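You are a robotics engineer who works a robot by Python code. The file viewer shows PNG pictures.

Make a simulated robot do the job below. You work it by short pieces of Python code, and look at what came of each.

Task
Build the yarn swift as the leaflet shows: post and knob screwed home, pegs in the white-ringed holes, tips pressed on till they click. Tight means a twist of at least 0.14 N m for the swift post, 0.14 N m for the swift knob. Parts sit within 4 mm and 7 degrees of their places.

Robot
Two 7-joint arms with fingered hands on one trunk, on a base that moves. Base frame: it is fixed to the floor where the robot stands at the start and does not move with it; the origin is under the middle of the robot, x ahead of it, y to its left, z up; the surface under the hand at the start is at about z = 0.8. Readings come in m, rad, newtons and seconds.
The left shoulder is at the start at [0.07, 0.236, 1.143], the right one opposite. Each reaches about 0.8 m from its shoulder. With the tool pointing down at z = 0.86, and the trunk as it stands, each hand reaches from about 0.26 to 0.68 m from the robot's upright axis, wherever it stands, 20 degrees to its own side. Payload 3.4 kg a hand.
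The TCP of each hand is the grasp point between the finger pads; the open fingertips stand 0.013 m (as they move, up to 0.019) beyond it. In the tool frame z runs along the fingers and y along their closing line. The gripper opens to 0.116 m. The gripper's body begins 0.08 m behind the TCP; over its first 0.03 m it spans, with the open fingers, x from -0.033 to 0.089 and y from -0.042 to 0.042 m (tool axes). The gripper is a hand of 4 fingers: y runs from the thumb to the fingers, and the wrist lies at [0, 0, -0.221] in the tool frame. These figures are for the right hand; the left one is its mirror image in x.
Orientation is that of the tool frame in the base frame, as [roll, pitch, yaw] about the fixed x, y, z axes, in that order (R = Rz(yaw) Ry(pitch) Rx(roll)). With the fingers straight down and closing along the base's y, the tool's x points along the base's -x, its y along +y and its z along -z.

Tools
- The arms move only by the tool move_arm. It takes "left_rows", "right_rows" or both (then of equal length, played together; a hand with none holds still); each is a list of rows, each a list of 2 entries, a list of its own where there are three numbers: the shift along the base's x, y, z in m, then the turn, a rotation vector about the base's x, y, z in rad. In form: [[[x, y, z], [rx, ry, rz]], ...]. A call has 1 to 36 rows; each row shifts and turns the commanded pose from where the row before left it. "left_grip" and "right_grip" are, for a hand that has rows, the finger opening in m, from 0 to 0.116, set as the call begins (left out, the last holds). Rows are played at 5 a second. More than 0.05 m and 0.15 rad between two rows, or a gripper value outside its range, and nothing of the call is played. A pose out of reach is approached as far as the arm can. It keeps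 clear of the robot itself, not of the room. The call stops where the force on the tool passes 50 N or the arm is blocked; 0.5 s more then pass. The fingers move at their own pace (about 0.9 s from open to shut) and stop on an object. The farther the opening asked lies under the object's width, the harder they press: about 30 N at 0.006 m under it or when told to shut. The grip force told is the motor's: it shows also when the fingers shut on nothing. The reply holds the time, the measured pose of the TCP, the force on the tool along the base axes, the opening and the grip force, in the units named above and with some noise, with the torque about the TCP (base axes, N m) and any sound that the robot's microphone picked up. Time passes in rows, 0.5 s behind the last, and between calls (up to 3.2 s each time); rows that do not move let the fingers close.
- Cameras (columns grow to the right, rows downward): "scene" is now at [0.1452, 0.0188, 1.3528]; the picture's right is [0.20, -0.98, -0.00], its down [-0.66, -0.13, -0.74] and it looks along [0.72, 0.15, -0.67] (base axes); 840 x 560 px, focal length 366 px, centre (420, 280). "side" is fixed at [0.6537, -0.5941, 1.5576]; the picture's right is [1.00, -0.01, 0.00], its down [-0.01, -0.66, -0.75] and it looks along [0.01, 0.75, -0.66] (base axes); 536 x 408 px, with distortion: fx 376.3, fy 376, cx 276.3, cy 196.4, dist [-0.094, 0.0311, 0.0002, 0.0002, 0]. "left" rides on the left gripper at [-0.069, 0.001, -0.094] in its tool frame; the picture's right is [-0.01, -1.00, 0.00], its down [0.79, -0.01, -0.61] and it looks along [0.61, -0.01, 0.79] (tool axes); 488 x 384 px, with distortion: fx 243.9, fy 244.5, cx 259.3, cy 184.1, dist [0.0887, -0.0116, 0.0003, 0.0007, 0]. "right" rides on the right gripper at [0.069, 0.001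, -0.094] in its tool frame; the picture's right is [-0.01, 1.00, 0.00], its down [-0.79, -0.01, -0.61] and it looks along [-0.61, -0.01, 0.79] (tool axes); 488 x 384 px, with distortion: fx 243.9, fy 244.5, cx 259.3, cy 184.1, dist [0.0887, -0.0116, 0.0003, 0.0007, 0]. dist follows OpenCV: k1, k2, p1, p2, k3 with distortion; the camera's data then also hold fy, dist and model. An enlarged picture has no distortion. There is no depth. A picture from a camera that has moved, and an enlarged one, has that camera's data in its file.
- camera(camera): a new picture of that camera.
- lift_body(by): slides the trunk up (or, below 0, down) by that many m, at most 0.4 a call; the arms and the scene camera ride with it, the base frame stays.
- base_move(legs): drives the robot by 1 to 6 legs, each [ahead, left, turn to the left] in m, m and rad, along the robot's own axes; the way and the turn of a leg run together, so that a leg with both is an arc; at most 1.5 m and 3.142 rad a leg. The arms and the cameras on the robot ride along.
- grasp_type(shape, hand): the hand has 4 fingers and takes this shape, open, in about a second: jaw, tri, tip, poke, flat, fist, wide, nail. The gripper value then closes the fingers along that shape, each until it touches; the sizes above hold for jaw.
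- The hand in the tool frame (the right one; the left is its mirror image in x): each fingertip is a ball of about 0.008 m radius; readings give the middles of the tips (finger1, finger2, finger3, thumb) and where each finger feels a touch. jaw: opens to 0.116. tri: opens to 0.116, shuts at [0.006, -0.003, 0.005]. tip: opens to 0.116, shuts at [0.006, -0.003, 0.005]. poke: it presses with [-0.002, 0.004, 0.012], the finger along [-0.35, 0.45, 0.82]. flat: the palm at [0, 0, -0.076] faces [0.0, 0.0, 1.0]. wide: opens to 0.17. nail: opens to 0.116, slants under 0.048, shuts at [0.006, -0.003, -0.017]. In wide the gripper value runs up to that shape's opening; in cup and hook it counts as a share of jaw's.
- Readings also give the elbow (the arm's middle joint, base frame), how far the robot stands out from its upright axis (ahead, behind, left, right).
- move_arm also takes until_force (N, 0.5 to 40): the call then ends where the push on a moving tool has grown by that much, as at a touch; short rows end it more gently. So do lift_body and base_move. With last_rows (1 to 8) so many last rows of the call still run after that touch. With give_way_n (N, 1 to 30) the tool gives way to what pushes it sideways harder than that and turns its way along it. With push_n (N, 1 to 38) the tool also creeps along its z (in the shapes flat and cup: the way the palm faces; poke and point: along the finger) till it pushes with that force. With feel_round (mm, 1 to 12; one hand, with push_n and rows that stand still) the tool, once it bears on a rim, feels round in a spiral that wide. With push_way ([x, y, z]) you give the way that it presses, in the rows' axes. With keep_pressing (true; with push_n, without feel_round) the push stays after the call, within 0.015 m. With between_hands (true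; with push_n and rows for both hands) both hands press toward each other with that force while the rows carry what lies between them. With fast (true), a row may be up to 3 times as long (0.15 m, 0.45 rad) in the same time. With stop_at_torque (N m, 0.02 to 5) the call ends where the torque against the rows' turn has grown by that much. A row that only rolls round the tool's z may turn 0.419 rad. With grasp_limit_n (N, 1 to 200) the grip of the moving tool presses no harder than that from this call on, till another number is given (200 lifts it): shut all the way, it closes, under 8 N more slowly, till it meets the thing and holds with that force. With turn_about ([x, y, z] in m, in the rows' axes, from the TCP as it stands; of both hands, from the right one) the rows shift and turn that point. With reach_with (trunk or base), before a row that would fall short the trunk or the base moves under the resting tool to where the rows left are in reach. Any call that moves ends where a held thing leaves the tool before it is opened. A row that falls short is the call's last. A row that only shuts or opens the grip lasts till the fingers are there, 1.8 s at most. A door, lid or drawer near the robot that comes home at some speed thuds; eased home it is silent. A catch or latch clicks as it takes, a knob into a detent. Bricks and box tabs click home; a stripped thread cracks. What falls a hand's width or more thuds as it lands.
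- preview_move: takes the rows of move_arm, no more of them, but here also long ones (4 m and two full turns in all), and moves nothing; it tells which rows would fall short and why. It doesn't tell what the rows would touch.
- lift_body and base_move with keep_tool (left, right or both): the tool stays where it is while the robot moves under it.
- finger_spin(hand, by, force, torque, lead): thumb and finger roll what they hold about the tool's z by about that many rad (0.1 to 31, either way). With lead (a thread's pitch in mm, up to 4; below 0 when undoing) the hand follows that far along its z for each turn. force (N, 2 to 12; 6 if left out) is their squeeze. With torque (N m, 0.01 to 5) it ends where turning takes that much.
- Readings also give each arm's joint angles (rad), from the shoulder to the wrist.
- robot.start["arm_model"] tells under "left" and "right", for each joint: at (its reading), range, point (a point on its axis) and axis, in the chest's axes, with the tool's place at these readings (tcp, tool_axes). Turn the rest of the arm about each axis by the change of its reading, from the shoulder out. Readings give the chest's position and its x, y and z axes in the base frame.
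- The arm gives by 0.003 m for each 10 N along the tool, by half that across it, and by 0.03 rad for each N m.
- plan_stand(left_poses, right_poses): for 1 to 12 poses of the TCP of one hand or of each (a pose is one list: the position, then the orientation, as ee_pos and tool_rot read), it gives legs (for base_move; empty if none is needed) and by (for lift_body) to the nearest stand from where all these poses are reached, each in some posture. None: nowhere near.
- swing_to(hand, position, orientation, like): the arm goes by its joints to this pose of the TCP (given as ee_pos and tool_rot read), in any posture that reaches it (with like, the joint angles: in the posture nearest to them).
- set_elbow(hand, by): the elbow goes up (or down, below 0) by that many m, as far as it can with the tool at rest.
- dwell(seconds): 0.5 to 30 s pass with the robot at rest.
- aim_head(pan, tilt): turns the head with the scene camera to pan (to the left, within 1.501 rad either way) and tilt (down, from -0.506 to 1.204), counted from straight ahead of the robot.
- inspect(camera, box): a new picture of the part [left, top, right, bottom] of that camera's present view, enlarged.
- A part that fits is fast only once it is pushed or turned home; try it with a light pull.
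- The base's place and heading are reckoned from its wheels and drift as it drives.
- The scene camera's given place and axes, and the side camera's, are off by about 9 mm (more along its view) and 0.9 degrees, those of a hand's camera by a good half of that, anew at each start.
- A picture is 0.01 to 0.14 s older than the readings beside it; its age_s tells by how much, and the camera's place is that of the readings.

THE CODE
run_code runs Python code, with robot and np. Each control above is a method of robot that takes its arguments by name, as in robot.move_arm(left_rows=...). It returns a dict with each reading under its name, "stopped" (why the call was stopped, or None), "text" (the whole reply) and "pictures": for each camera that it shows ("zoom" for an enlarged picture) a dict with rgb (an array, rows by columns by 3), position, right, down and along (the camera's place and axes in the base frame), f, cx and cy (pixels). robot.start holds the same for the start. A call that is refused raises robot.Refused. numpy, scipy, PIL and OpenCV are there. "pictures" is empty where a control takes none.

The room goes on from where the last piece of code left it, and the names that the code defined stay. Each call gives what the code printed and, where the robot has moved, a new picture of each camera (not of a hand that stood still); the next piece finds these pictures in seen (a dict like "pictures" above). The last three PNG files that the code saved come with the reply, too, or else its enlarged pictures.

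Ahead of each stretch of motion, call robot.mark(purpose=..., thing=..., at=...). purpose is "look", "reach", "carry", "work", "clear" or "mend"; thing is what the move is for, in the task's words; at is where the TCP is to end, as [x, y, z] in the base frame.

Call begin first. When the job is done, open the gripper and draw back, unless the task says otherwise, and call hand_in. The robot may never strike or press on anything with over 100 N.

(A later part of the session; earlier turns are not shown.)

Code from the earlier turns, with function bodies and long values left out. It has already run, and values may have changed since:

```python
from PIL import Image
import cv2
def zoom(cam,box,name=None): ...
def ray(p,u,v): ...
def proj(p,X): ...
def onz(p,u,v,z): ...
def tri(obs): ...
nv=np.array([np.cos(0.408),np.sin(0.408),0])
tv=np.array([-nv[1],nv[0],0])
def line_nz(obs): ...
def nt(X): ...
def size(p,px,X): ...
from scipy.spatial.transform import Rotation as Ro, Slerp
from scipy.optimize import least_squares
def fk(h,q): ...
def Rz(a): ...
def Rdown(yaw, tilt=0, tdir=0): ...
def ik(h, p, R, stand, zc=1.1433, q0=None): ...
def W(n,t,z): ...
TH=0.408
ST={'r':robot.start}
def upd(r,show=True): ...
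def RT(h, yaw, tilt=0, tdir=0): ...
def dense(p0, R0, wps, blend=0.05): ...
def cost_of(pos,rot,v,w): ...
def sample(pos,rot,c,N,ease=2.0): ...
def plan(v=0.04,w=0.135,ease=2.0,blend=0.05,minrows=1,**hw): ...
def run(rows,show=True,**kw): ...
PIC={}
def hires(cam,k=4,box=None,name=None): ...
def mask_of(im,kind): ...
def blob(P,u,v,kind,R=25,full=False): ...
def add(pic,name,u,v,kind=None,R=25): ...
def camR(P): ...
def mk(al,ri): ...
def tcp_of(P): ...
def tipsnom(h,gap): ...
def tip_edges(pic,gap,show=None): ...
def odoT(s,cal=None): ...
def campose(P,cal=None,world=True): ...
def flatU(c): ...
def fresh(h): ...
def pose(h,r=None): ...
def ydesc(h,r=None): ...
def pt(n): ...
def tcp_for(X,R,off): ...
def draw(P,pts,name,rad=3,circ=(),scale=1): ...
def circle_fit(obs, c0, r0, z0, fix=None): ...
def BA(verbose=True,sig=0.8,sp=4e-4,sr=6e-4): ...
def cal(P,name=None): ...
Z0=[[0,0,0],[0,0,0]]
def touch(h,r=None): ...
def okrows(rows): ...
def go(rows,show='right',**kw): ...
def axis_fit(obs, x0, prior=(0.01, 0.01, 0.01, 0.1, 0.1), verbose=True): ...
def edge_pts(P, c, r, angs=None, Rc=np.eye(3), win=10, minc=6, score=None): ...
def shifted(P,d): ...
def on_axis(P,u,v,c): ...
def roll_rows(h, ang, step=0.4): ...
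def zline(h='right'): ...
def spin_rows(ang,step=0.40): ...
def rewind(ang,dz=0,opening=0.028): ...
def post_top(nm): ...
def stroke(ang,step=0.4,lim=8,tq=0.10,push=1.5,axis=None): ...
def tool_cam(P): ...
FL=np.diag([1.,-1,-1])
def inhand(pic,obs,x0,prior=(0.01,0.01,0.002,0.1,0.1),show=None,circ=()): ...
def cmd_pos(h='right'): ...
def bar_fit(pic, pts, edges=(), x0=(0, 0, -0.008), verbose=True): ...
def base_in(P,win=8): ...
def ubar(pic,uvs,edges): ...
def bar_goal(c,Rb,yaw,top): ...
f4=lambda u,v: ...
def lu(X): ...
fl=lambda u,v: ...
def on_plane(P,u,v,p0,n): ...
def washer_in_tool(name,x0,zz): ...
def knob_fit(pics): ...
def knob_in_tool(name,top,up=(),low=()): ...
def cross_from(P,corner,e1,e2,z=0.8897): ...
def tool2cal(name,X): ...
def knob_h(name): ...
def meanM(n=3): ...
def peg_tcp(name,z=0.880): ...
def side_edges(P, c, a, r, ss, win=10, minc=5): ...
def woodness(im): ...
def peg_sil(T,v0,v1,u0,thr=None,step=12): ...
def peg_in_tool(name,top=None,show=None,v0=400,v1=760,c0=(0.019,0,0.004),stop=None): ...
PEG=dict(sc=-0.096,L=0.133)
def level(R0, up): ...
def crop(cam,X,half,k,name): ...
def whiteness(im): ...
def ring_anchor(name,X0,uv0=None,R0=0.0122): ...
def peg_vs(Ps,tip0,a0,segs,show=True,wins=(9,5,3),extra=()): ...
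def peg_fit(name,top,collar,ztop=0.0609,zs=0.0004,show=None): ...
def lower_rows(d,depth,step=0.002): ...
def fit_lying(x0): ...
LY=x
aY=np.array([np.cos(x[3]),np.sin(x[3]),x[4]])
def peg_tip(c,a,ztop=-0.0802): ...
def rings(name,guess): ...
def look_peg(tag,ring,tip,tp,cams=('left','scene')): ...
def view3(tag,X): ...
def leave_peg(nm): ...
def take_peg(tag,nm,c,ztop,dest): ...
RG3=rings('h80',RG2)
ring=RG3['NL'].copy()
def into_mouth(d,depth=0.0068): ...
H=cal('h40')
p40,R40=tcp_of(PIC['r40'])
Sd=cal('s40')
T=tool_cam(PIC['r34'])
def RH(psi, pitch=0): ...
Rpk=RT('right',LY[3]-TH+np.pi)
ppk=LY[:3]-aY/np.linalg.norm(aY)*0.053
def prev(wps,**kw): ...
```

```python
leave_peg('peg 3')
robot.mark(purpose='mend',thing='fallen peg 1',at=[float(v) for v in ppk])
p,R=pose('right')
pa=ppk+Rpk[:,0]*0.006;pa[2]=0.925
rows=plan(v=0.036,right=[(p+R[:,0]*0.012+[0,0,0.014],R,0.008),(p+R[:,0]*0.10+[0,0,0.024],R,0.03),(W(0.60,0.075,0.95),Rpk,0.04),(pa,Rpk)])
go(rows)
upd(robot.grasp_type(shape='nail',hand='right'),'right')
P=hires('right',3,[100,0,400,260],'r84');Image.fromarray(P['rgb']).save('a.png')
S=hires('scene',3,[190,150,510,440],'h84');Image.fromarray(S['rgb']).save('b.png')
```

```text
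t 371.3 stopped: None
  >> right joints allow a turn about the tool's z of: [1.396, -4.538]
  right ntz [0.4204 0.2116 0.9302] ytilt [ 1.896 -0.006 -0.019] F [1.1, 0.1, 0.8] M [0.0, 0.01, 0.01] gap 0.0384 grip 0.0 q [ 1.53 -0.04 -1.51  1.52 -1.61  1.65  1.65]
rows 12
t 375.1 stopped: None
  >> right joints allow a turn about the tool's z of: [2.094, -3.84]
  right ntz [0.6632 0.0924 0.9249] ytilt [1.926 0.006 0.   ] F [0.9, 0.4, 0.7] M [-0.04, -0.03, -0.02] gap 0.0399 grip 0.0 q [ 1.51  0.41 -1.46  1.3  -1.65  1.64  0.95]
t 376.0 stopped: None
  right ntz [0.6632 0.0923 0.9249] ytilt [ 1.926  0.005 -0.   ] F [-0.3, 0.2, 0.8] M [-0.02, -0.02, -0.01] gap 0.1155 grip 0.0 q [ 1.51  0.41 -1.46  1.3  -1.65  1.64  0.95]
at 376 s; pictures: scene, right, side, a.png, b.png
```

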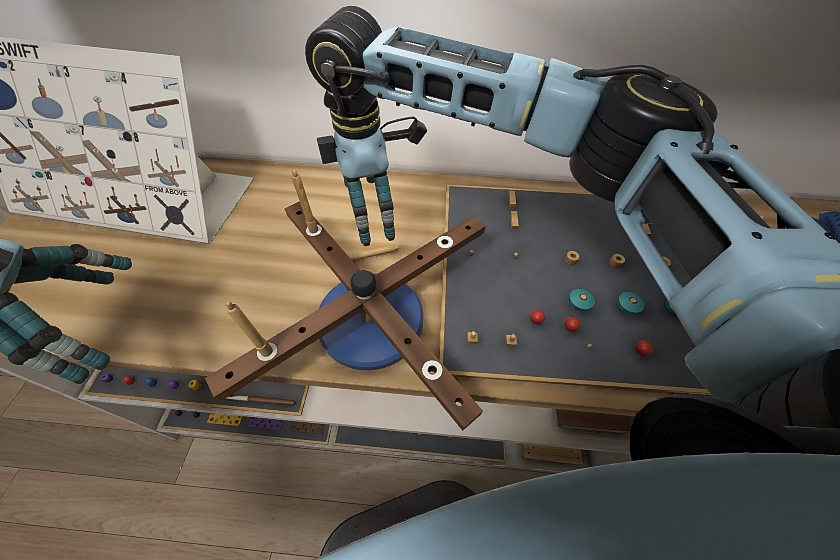

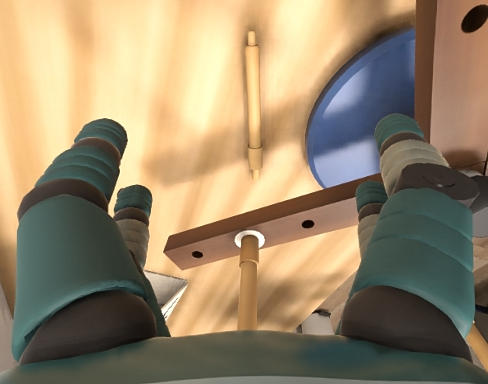

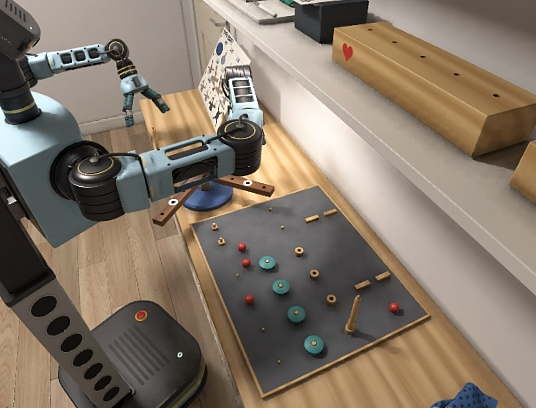

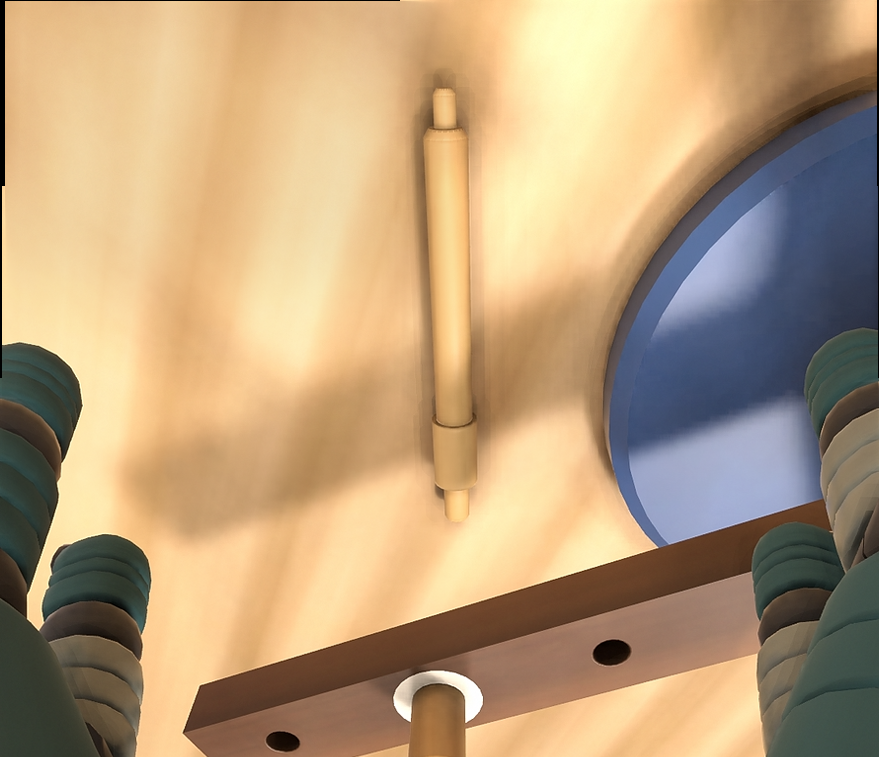

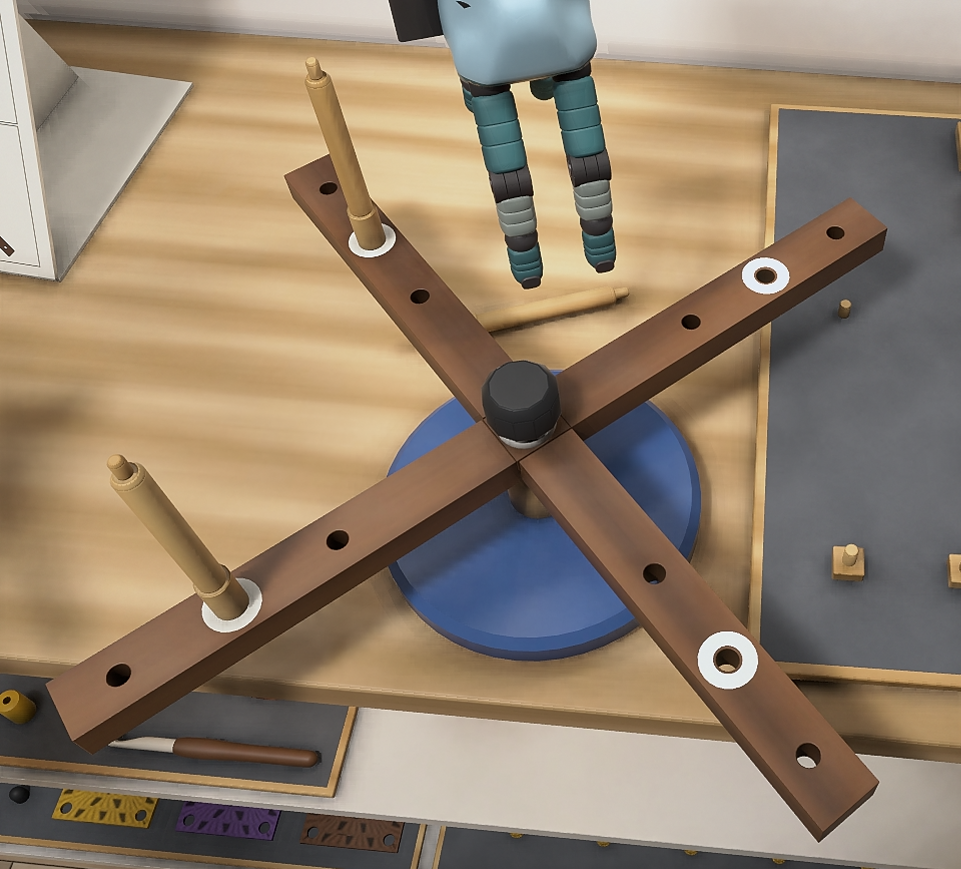

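```python
P=cal('r84')
A=onz(P,444.5,89,0.8077);B=onz(P,456.5,517,0.809);print(nt(A),nt(B),np.linalg.norm(A-B))
u=(A-B);u[2]=0;u/=np.linalg.norm(u)
Rpk=RT('right',np.arctan2(u[1],u[0])-TH+np.pi)
ppk=A-u*0.053;ppk[2]=0.806;print(nt(ppk))
p,R=pose('right')
rows=plan(v=0.02,right=[(np.r_[(ppk+u*0.005)[:2],0.88],Rpk,0.02),(np.r_[(ppk+u*0.004)[:2],0.835],Rpk,0.01),(ppk,Rpk)])
r=go(rows,right_grip=0.026);touch('right')
P=hires('right',3,[130,40,380,330],'r85');Image.fromarray(P['rgb']).save('a.png')
L=hires('left',4,[240,120,390,230],'l85');Image.fromarray(L['rgb'][::-1,::-1]).save('b.png')
```

```text
[0.6811 0.0487 0.8077] [0.6344 0.1733 0.809 ] 0.1330491591559887
[0.6625 0.0984 0.806 ]
rows 8
t 378.0 stopped: None
  >> right joints allow a turn about the tool's z of: [2.094, -3.84]
  right ntz [0.6632 0.0983 0.8062] ytilt [ 1.934  0.003 -0.002] F [-0.2, 0.7, 0.6] M [-0.02, -0.03, 0.02] gap 0.0257 grip 0.0 q [ 1.33  0.35 -1.55  1.19 -1.77  1.42  0.91]
  tips [[0.0191, 0.0204, -0.0178], [-0.0193, 0.0214, -0.017], [-0.0188, -0.0214, -0.0176], [0.019, -0.0211, -0.0164]] | []
at 378 s; pictures: scene, right, side, a.png, b.png
```

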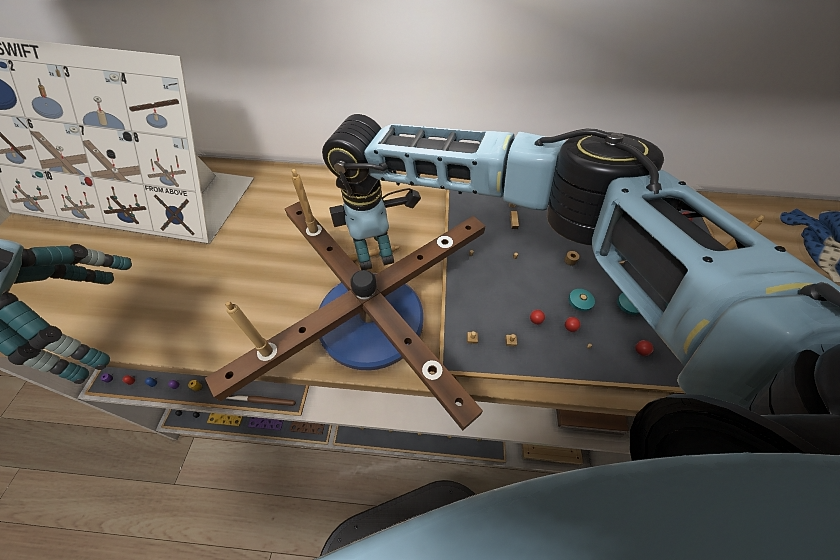

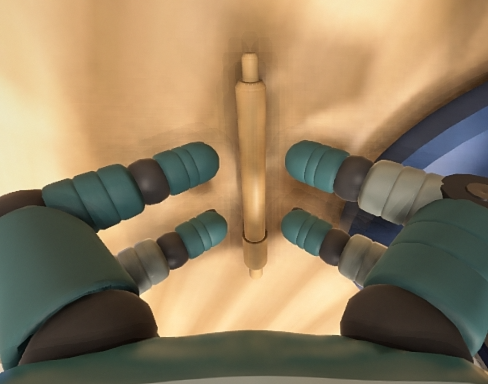

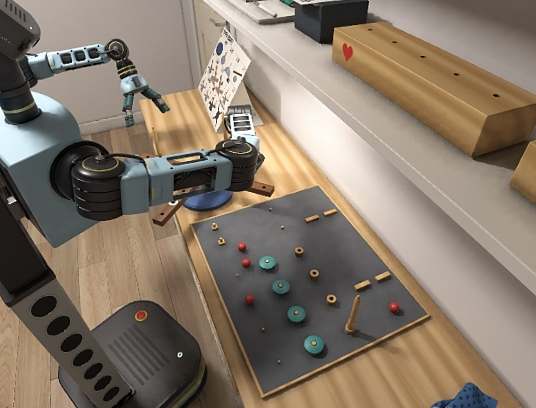

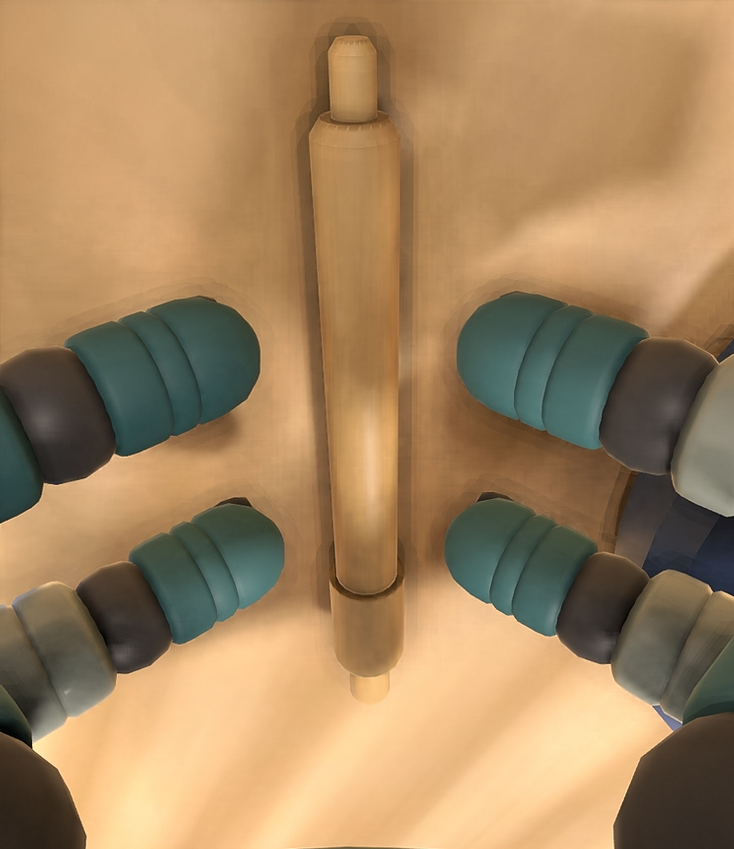

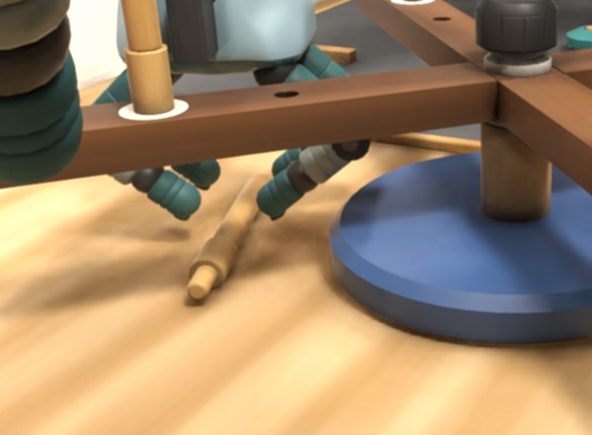

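```python
r=go({'right_rows':[[[0,0,-0.003],[0,0,0]]]*3+[[[0,0,-0.0015],[0,0,0]]]*5},until_force=3.0);touch('right')
r=run({'right_rows':[Z0]*2},'right',push_n=5);touch('right')
r=run({'right_rows':[Z0]*7},'right',right_grip=0.0,grasp_limit_n=6,push_n=5);touch('right')
P=hires('right',3,[130,40,380,330],'r86');Image.fromarray(P['rgb']).save('a.png')
L=hires('left',6,[280,135,360,195],'l86');Image.fromarray(cv2.resize(L['rgb'][::-1,::-1],None,fx=2,fy=2,interpolation=cv2.INTER_CUBIC)).save('b.png')
```

```text
rows 8
t 380.3 stopped: stopped in row 8 (right hand): the force on the tool changed by as much as was asked; the commanded pose now lies on the row's line, as far along as the tool got
  >> right joints allow a turn about the tool's z of: [2.094, -3.84] | stopped in row 8 (right hand): the force on the tool changed by as much as was asked; the commanded pose now lies on the row's line, as far along as the tool got
  right ntz [0.6626 0.1004 0.7931] ytilt [ 1.934  0.004 -0.002] F [0.7, 0.8, 0.5] M [0.02, 0.03, -0.04] gap 0.0264 grip 0.0 q [ 1.31  0.34 -1.56  1.17 -1.78  1.4   0.9 ]
  tips [[0.0191, 0.0204, -0.0178], [-0.0193, 0.0214, -0.017], [-0.0191, -0.0216, -0.0168], [0.0185, -0.0218, -0.0167]] | []
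t 381.0 stopped: None
  >> right joints allow a turn about the tool's z of: [2.094, -3.84]
  right ntz [0.6623 0.1004 0.7927] ytilt [1.934 0.004 0.   ] F [0.9, -0.3, 6.3] M [0.05, 0.03, 0.04] gap 0.0265 grip 0.0 q [ 1.31  0.34 -1.56  1.16 -1.78  1.4   0.9 ]
  tips [[0.0191, 0.0204, -0.0178], [-0.0186, 0.0209, -0.0185], [-0.0191, -0.0216, -0.0168], [0.0184, -0.0212, -0.0172]] | ['right_mean force: [0.58, -0.72, 2.87]', 'right_touch: [[0.0172, 0.0198, -0.0083], [-0.0187, 0.0185, -0.0082], [-0.0187, -0.0197, -0.0082], [0.0169, -0.02, -0.0081]]']
t 382.8 stopped: None
  >> right joints allow a turn about the tool's z of: [2.094, -3.84]
  right ntz [0.6626 0.1004 0.7904] ytilt [ 1.934  0.004 -0.002] F [0.2, 0.8, 3.4] M [0.0, -0.02, -0.01] gap 0.0089 grip 6.1 q [ 1.3   0.34 -1.56  1.16 -1.78  1.4   0.9 ]
  tips [[0.0186, 0.0119, -0.0193], [-0.0185, 0.0114, -0.0183], [-0.0191, -0.0121, -0.0194], [0.0193, -0.011, -0.0176]] | ['right_mean force: [0.15, 0.0, 4.12]', 'right_touch: [[0.018, 0.0069, -0.0159], [-0.0188, 0.0061, -0.0168], [-0.019, -0.0059, -0.0172], [0.0183, -0.0057, -0.0161]]']
at 383 s; pictures: scene, right, side, a.png, b.png
```

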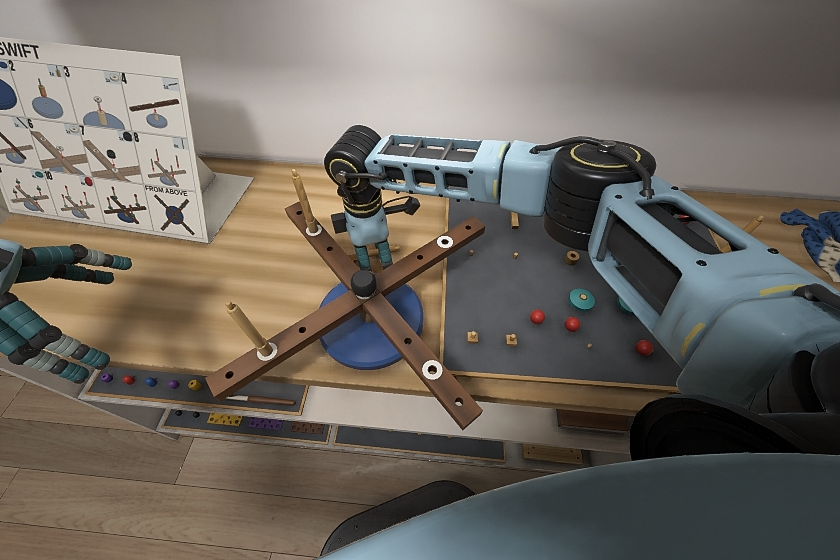

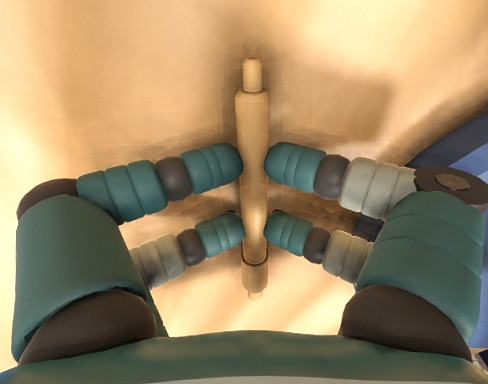

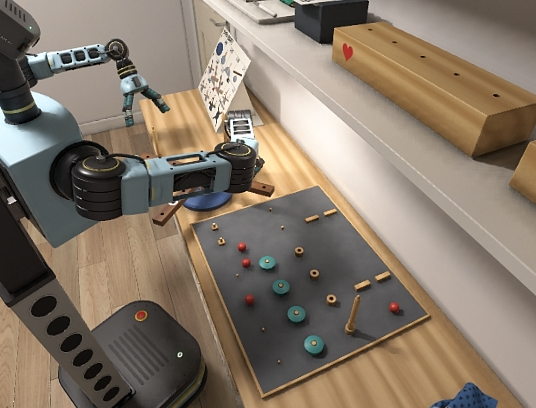

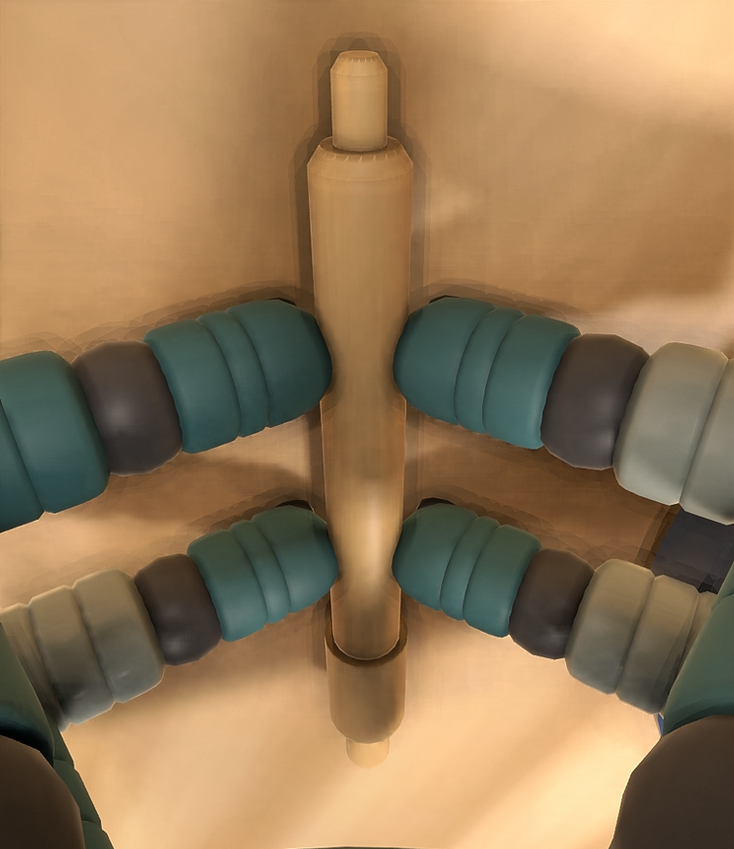

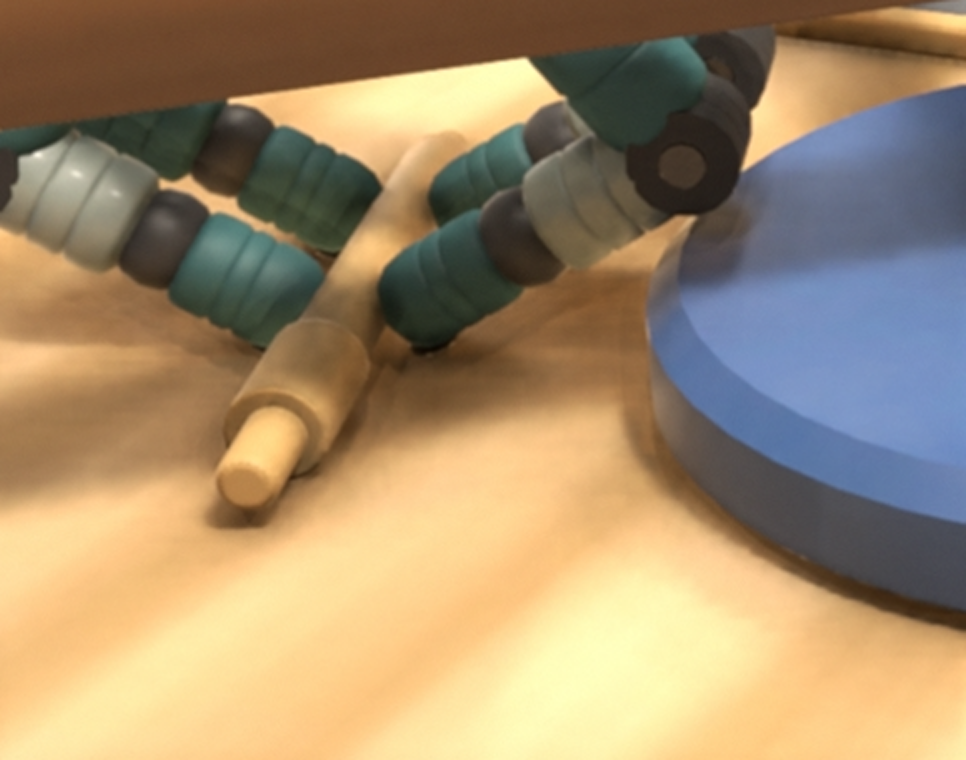

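```python
def rod_in_tool(name,x0=None,show=None):
    # rod along tool x; x=(y0,z0,dy,dz,xtop) in the flipped tool frame
    T=tool_cam(PIC[name]);x=np.array([0,0.016,0,-0.01]) if x0 is None else np.array(x0)
    ss=np.r_[np.linspace(0.029,0.040,8),np.linspace(-0.009,0.007,8),np.linspace(-0.038,-0.031,4)]
    for win in (7,4,3):
        a=np.array([1,x[2],x[3]]);a/=np.linalg.norm(a)
        uv=side_edges(T,np.array([0,x[0],x[1]]),a,0.006,ss,win=win,minc=3)
        o=np.array(T['position']);D=np.array([ray(T,*q) for q in uv])
        def f(x):
            a=np.array([1,x[2],x[3]]);n=np.cross(D,a);return (np.abs(n@(np.array([0,x[0],x[1]])-o))/np.linalg.norm(n,axis=1)-0.006)/0.00005
        s=least_squares(f,x,loss='soft_l1',x_scale=[1e-3,1e-3,1e-2,1e-2]);x=s.x
    a=np.array([1,x[2],x[3]]);a/=np.linalg.norm(a);c=np.array([0,x[0],x[1]])
    print(' rod at near',FL@(c+a*0.019),'far',FL@(c-a*0.019),'n',len(uv),'res',np.round(np.percentile(np.abs(s.fun),[50,100])*0.05,3))
    if show: draw(T,[onz(T,*q,-0.1) for q in uv],show)
    return x
hires('right',4,[200,40,310,310],'r87');xr=rod_in_tool('r87')
r=go({'right_rows':[[[0,0,dz],[0,0,0]] for dz in (0.002,0.004,0.006,0.006,0.004)]});touch('right')
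hires('right',4,[200,40,310,310],'r88');xr=rod_in_tool('r88',xr,'a.png')
L=hires('left',6,[280,145,360,205],'l88');Image.fromarray(cv2.resize(L['rgb'][::-1,::-1],None,fx=2,fy=2,interpolation=cv2.INTER_CUBIC)).save('b.png')
```

```text
rod at near [ 0.0189  0.0003 -0.021 ] far [-0.0189  0.0001 -0.0177] n 32 res [0.032 0.129]
rows 5
t 384.2 stopped: None
  >> right joints allow a turn about the tool's z of: [2.094, -3.84]
  right ntz [0.6611 0.0988 0.8113] ytilt [ 1.934  0.004 -0.002] F [-1.2, 0.5, 0.0] M [0.0, 0.04, 0.0] gap 0.0088 grip 5.7 q [ 1.34  0.36 -1.55  1.2  -1.76  1.43  0.91]
  tips [[0.019, 0.0124, -0.0177], [-0.0185, 0.0114, -0.0183], [-0.0189, -0.0123, -0.0178], [0.0193, -0.011, -0.0176]] | ['right_touch: [[0.0187, 0.0062, -0.0172], [-0.0185, 0.0057, -0.018], [-0.0185, -0.006, -0.0177], [0.0179, -0.0051, -0.0171]]']
 rod at near [ 0.0189  0.0003 -0.0198] far [-0.0189  0.0001 -0.0158] n 32 res [0.047 0.275]
at 384 s; pictures: scene, right, side, a.png, b.png
```

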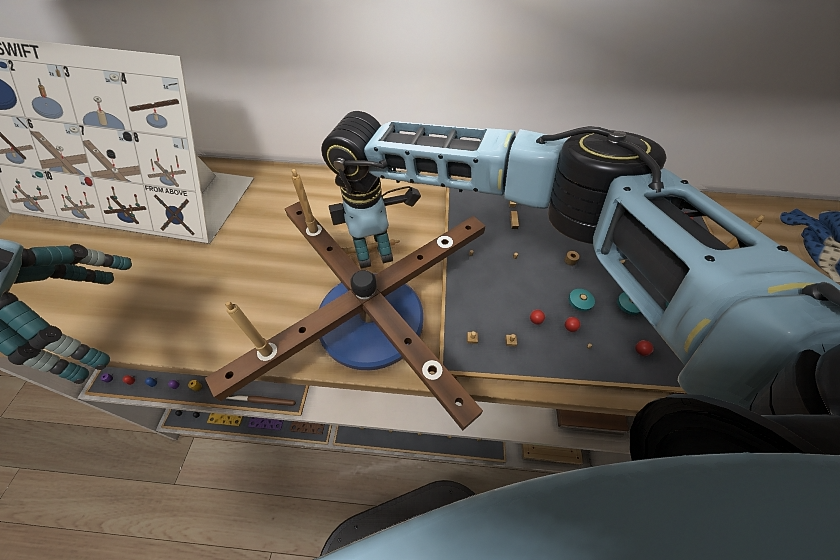

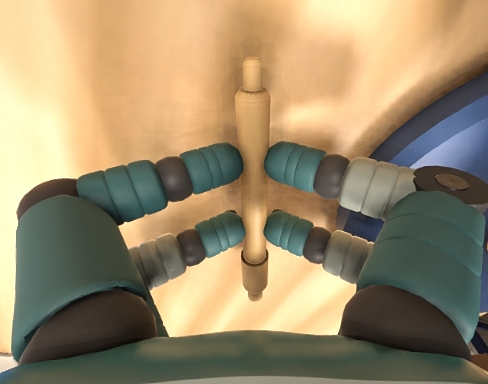

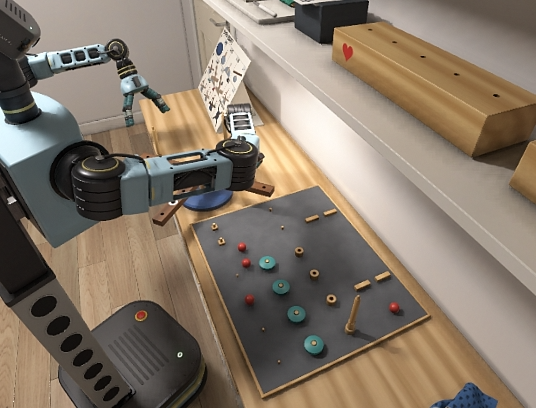

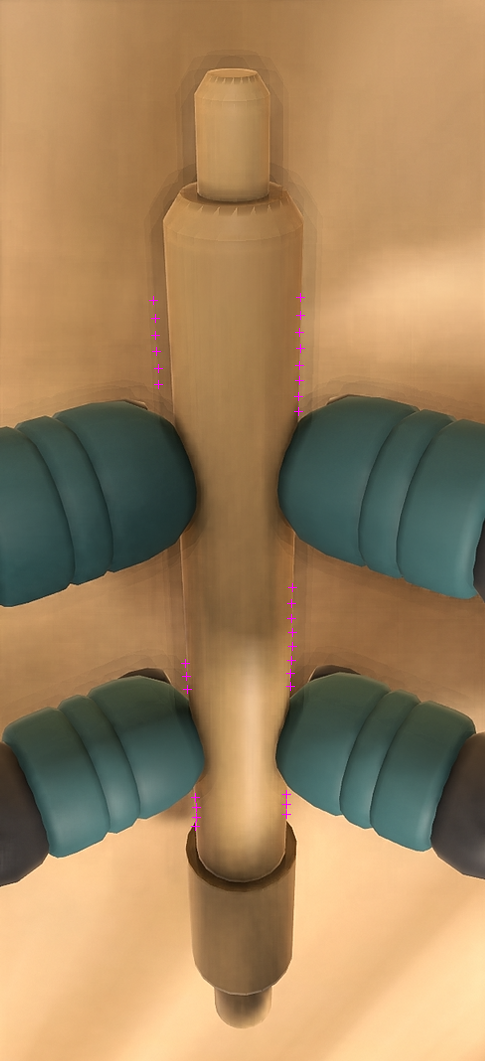

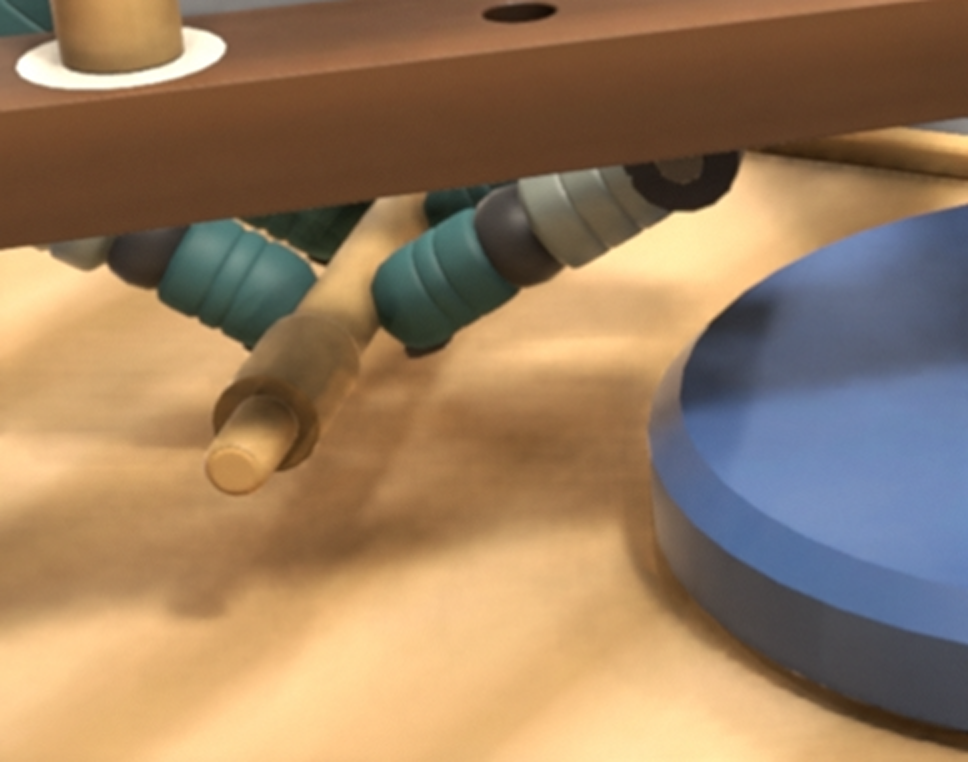

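```python
T=tool_cam(PIC['r88'])
tpH=FL@onz(T,232.5,71,0.0175);colH=FL@onz(T,241.5,852,0.0175);print(tpH,colH,np.linalg.norm(tpH-colH))
aH=(tpH-colH)/np.linalg.norm(tpH-colH);tipH=tpH-aH*PEG['L'];print(tipH)
def ring_only(name,X):
    S=cal(name);b=blob(S,*proj(S,X),'white',45);return onz(S,*b,0.8897)
ring=ring_only('h84',RG3['FR']);rn=ring_only('h84',RG3['NR']);print(nt(ring),nt(rn))
ring=ring-W(0.0006,0.0004,0)
psi=1.65
Rh=level(RH(psi),aH);phh=tcp_for(ring+[0,0,0.007],Rh,tipH);print(nt(phh))
p,R=pose('right');u=R[:,0].copy();u[2]=0
robot.mark(purpose='carry',thing='peg 1',at=[float(phh[0]),float(phh[1]),float(phh[2]-0.02)])
q=p+u*0.036
wps=[(np.r_[q[:2],0.834],R,0.012),(np.r_[q[:2],0.925],R,0.025),(W(0.655,0.015,0.955),RT('right',3.3),0.02),(W(0.632,-0.02,0.985),RT('right',psi+np.pi,0.55,psi),0.015),(phh+[0,0,0.014],Rh,0.006),(phh,Rh)]
rows=plan(v=0.025,w=0.14,right=wps)
print(len(rows['right_rows']),okrows(rows))
pp,rr=ST['path']['right']
for i in range(0,len(pp),3):
    Rm=rr[i] if isinstance(rr[i],np.ndarray) else rr[i].as_matrix()
    print(i,np.round(nt(pp[i]),3),'tip',np.round(nt(pp[i]+Rm@tipH),3),'cam',np.round(nt(pp[i]+Rm@[0.085,0,-0.094]),3),'wrist',np.round(nt(pp[i]+Rm@[0,0,-0.221]),3))
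```

```text
[ 0.0554  0.0013 -0.0175] [-0.0397  0.     -0.0175] 0.09507260886500042
[-0.0786 -0.0005 -0.0175]
[ 0.6271 -0.0305  0.8897] [ 0.4144 -0.019   0.8897]
[ 0.6246 -0.0135  0.9753]
36 True
0 [0.662 0.099 0.81 ] tip [0.635 0.172 0.827] cam [0.692 0.019 0.904] wrist [0.662 0.099 1.031]
3 [0.675 0.065 0.842] tip [0.647 0.139 0.86 ] cam [ 0.705 -0.014  0.937] wrist [0.674 0.066 1.063]
6 [0.674 0.062 0.917] tip [0.646 0.136 0.934] cam [ 0.704 -0.017  1.011] wrist [0.673 0.063 1.138]
9 [0.669 0.05  0.933] tip [0.616 0.108 0.951] cam [ 0.727 -0.012  1.027] wrist [0.669 0.051 1.154]
12 [0.663 0.035 0.943] tip [0.591 0.066 0.96 ] cam [0.741 0.002 1.037] wrist [0.663 0.035 1.164]
15 [0.657 0.02  0.952] tip [0.578 0.019 0.97 ] cam [0.742 0.022 1.046] wrist [0.657 0.02  1.173]
18 [0.651 0.009 0.961] tip [ 0.578 -0.024  0.971] cam [0.723 0.034 1.062] wrist [ 0.638 -0.012  1.18 ]
21 [ 0.645 -0.001  0.968] tip [ 0.59  -0.059  0.967] cam [0.694 0.035 1.079] wrist [ 0.625 -0.055  1.182]
24 [ 0.639 -0.01   0.977] tip [ 0.61  -0.084  0.962] cam [0.662 0.025 1.096] wrist [ 0.626 -0.098  1.179]
27 [ 0.631 -0.017  0.985] tip [ 0.634 -0.094  0.96 ] cam [0.631 0.007 1.11 ] wrist [ 0.638 -0.131  1.175]
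30 [ 0.629 -0.017  0.987] tip [ 0.633 -0.077  0.934] cam [ 0.63  -0.043  1.111] wrist [ 0.643 -0.195  1.117]
33 [ 0.626 -0.015  0.988] tip [ 0.629 -0.049  0.914] cam [ 0.631 -0.089  1.09 ] wrist [ 0.643 -0.231  1.034]
36 [ 0.625 -0.013  0.975] tip [ 0.626 -0.031  0.897] cam [ 0.631 -0.107  1.06 ] wrist [ 0.642 -0.234  0.975]
at 384 s; pictures: scene, side
```

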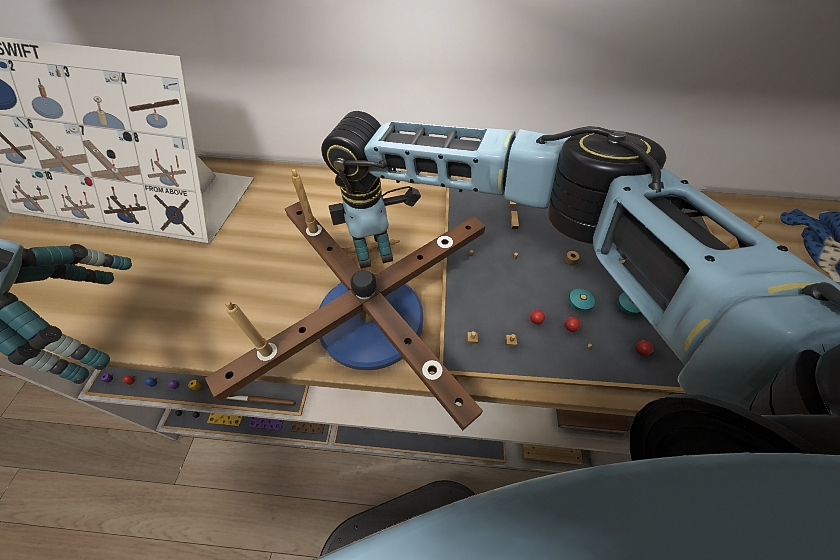

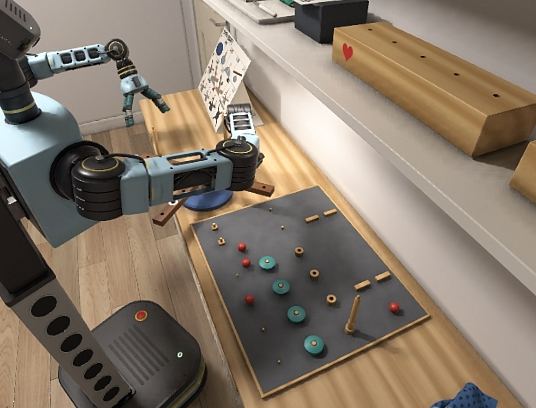

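```python
r=go(rows);touch('right');print(r['right_elbow'],nt(r['right_elbow']))
P=hires('right',4,[200,40,310,330],'r89');Image.fromarray(P['rgb']).save('a.png')
L=crop('left',ring+[0,0,0.05],(30,50),6,'l89');Image.fromarray(cv2.resize(L['rgb'],None,fx=1.5,fy=1.5,interpolation=cv2.INTER_CUBIC)).save('b.png')
S=crop('scene',ring+[0,0,0.05],(50,50),6,'h89');Image.fromarray(S['rgb']).save('c.png')
```

```text
rows 36
t 387.2 stopped: stopped in row 12 (right hand): the held thing left the tool; the commanded pose is now the measured one
  >> right joints allow a turn about the tool's z of: [2.443, -3.316] | heard: thud | stopped in row 12 (right hand): the held thing left the tool; the commanded pose is now the measured one
  right ntz [0.6674 0.048  0.9359] ytilt [ 2.387 -0.001  0.003] F [0.1, -0.5, 1.1] M [0.0, -0.05, -0.01] gap 0.0 grip 6.0 q [ 1.46  0.56 -1.36  1.45 -1.68  1.7   0.47]
  tips [[0.0179, 0.0064, -0.0172], [-0.0192, 0.0069, -0.0169], [-0.019, -0.0061, -0.0167], [0.0187, -0.0057, -0.0166]] | []
[0.5982, 0.003, 1.1189] [ 0.5503 -0.2346  1.1189]
at 388 s; pictures: scene, right, side, a.png, b.png, c.png
```

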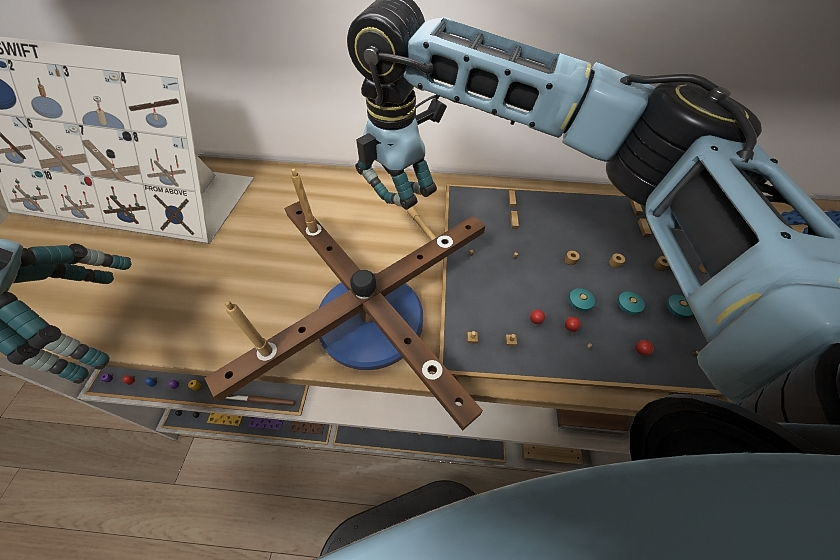

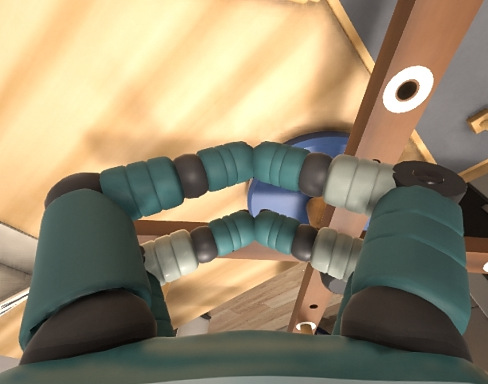

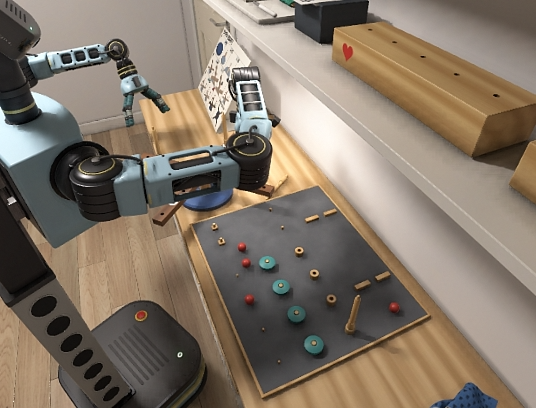

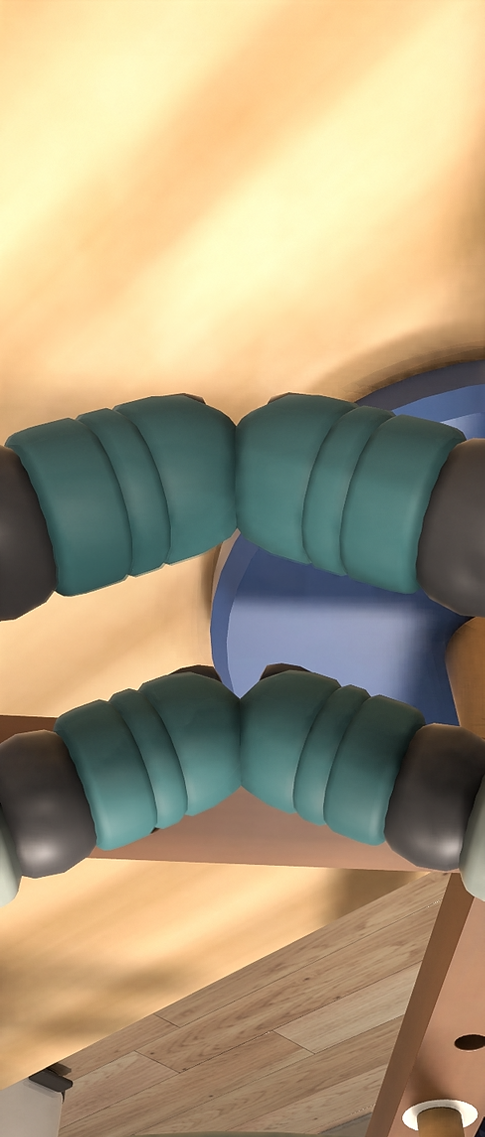

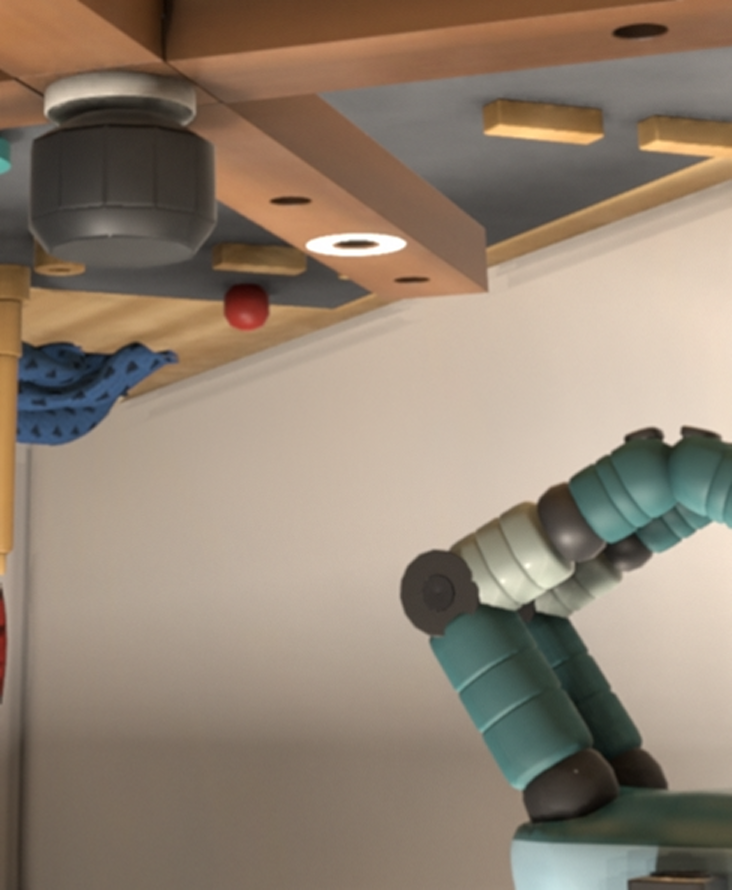

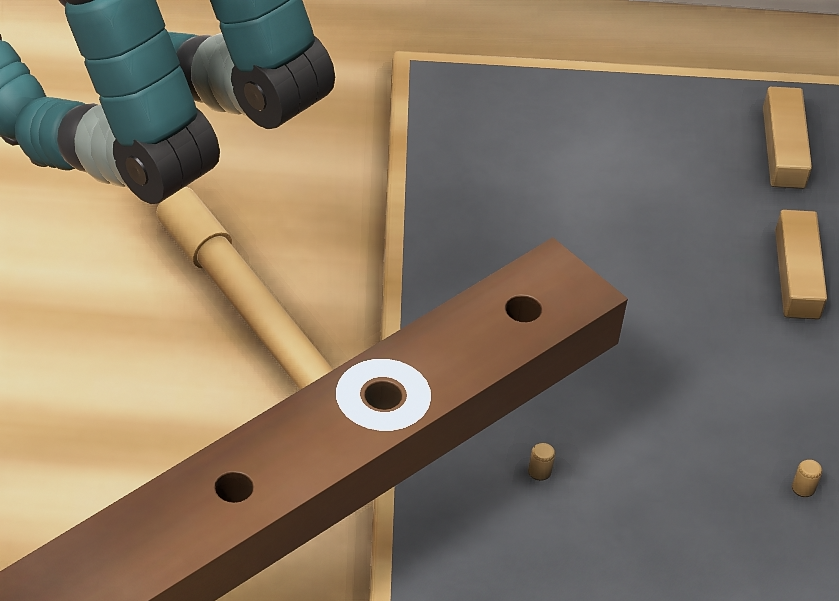

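```python
Sd=hires('side',6,[245,160,305,210],'s90');Image.fromarray(cv2.resize(Sd['rgb'],None,fx=2,fy=2,interpolation=cv2.INTER_CUBIC)).save('a.png')
L=hires('left',6,[290,170,380,230],'l90');Image.fromarray(cv2.resize(L['rgb'],None,fx=2,fy=2,interpolation=cv2.INTER_CUBIC)).save('b.png')
H=cal('h89')
for uv in ((213,250),(172,200),(317,378)): print(nt(onz(H,*uv,0.8085)))
T=tool_cam(PIC['r88'])
im=PIC['r88']['rgb'].astype(float)
Image.fromarray(cv2.resize(np.hstack([PIC['r87']['rgb'][:,120:360],PIC['r88']['rgb'][:,120:360]]),None,fx=1.3,fy=1.3)).save('c.png')
```

```text
[0.7568 0.0224 0.8085]
[0.779  0.0375 0.8085]
[ 0.7034 -0.0138  0.8085]
at 388 s; pictures: a.png, b.png, c.png
```

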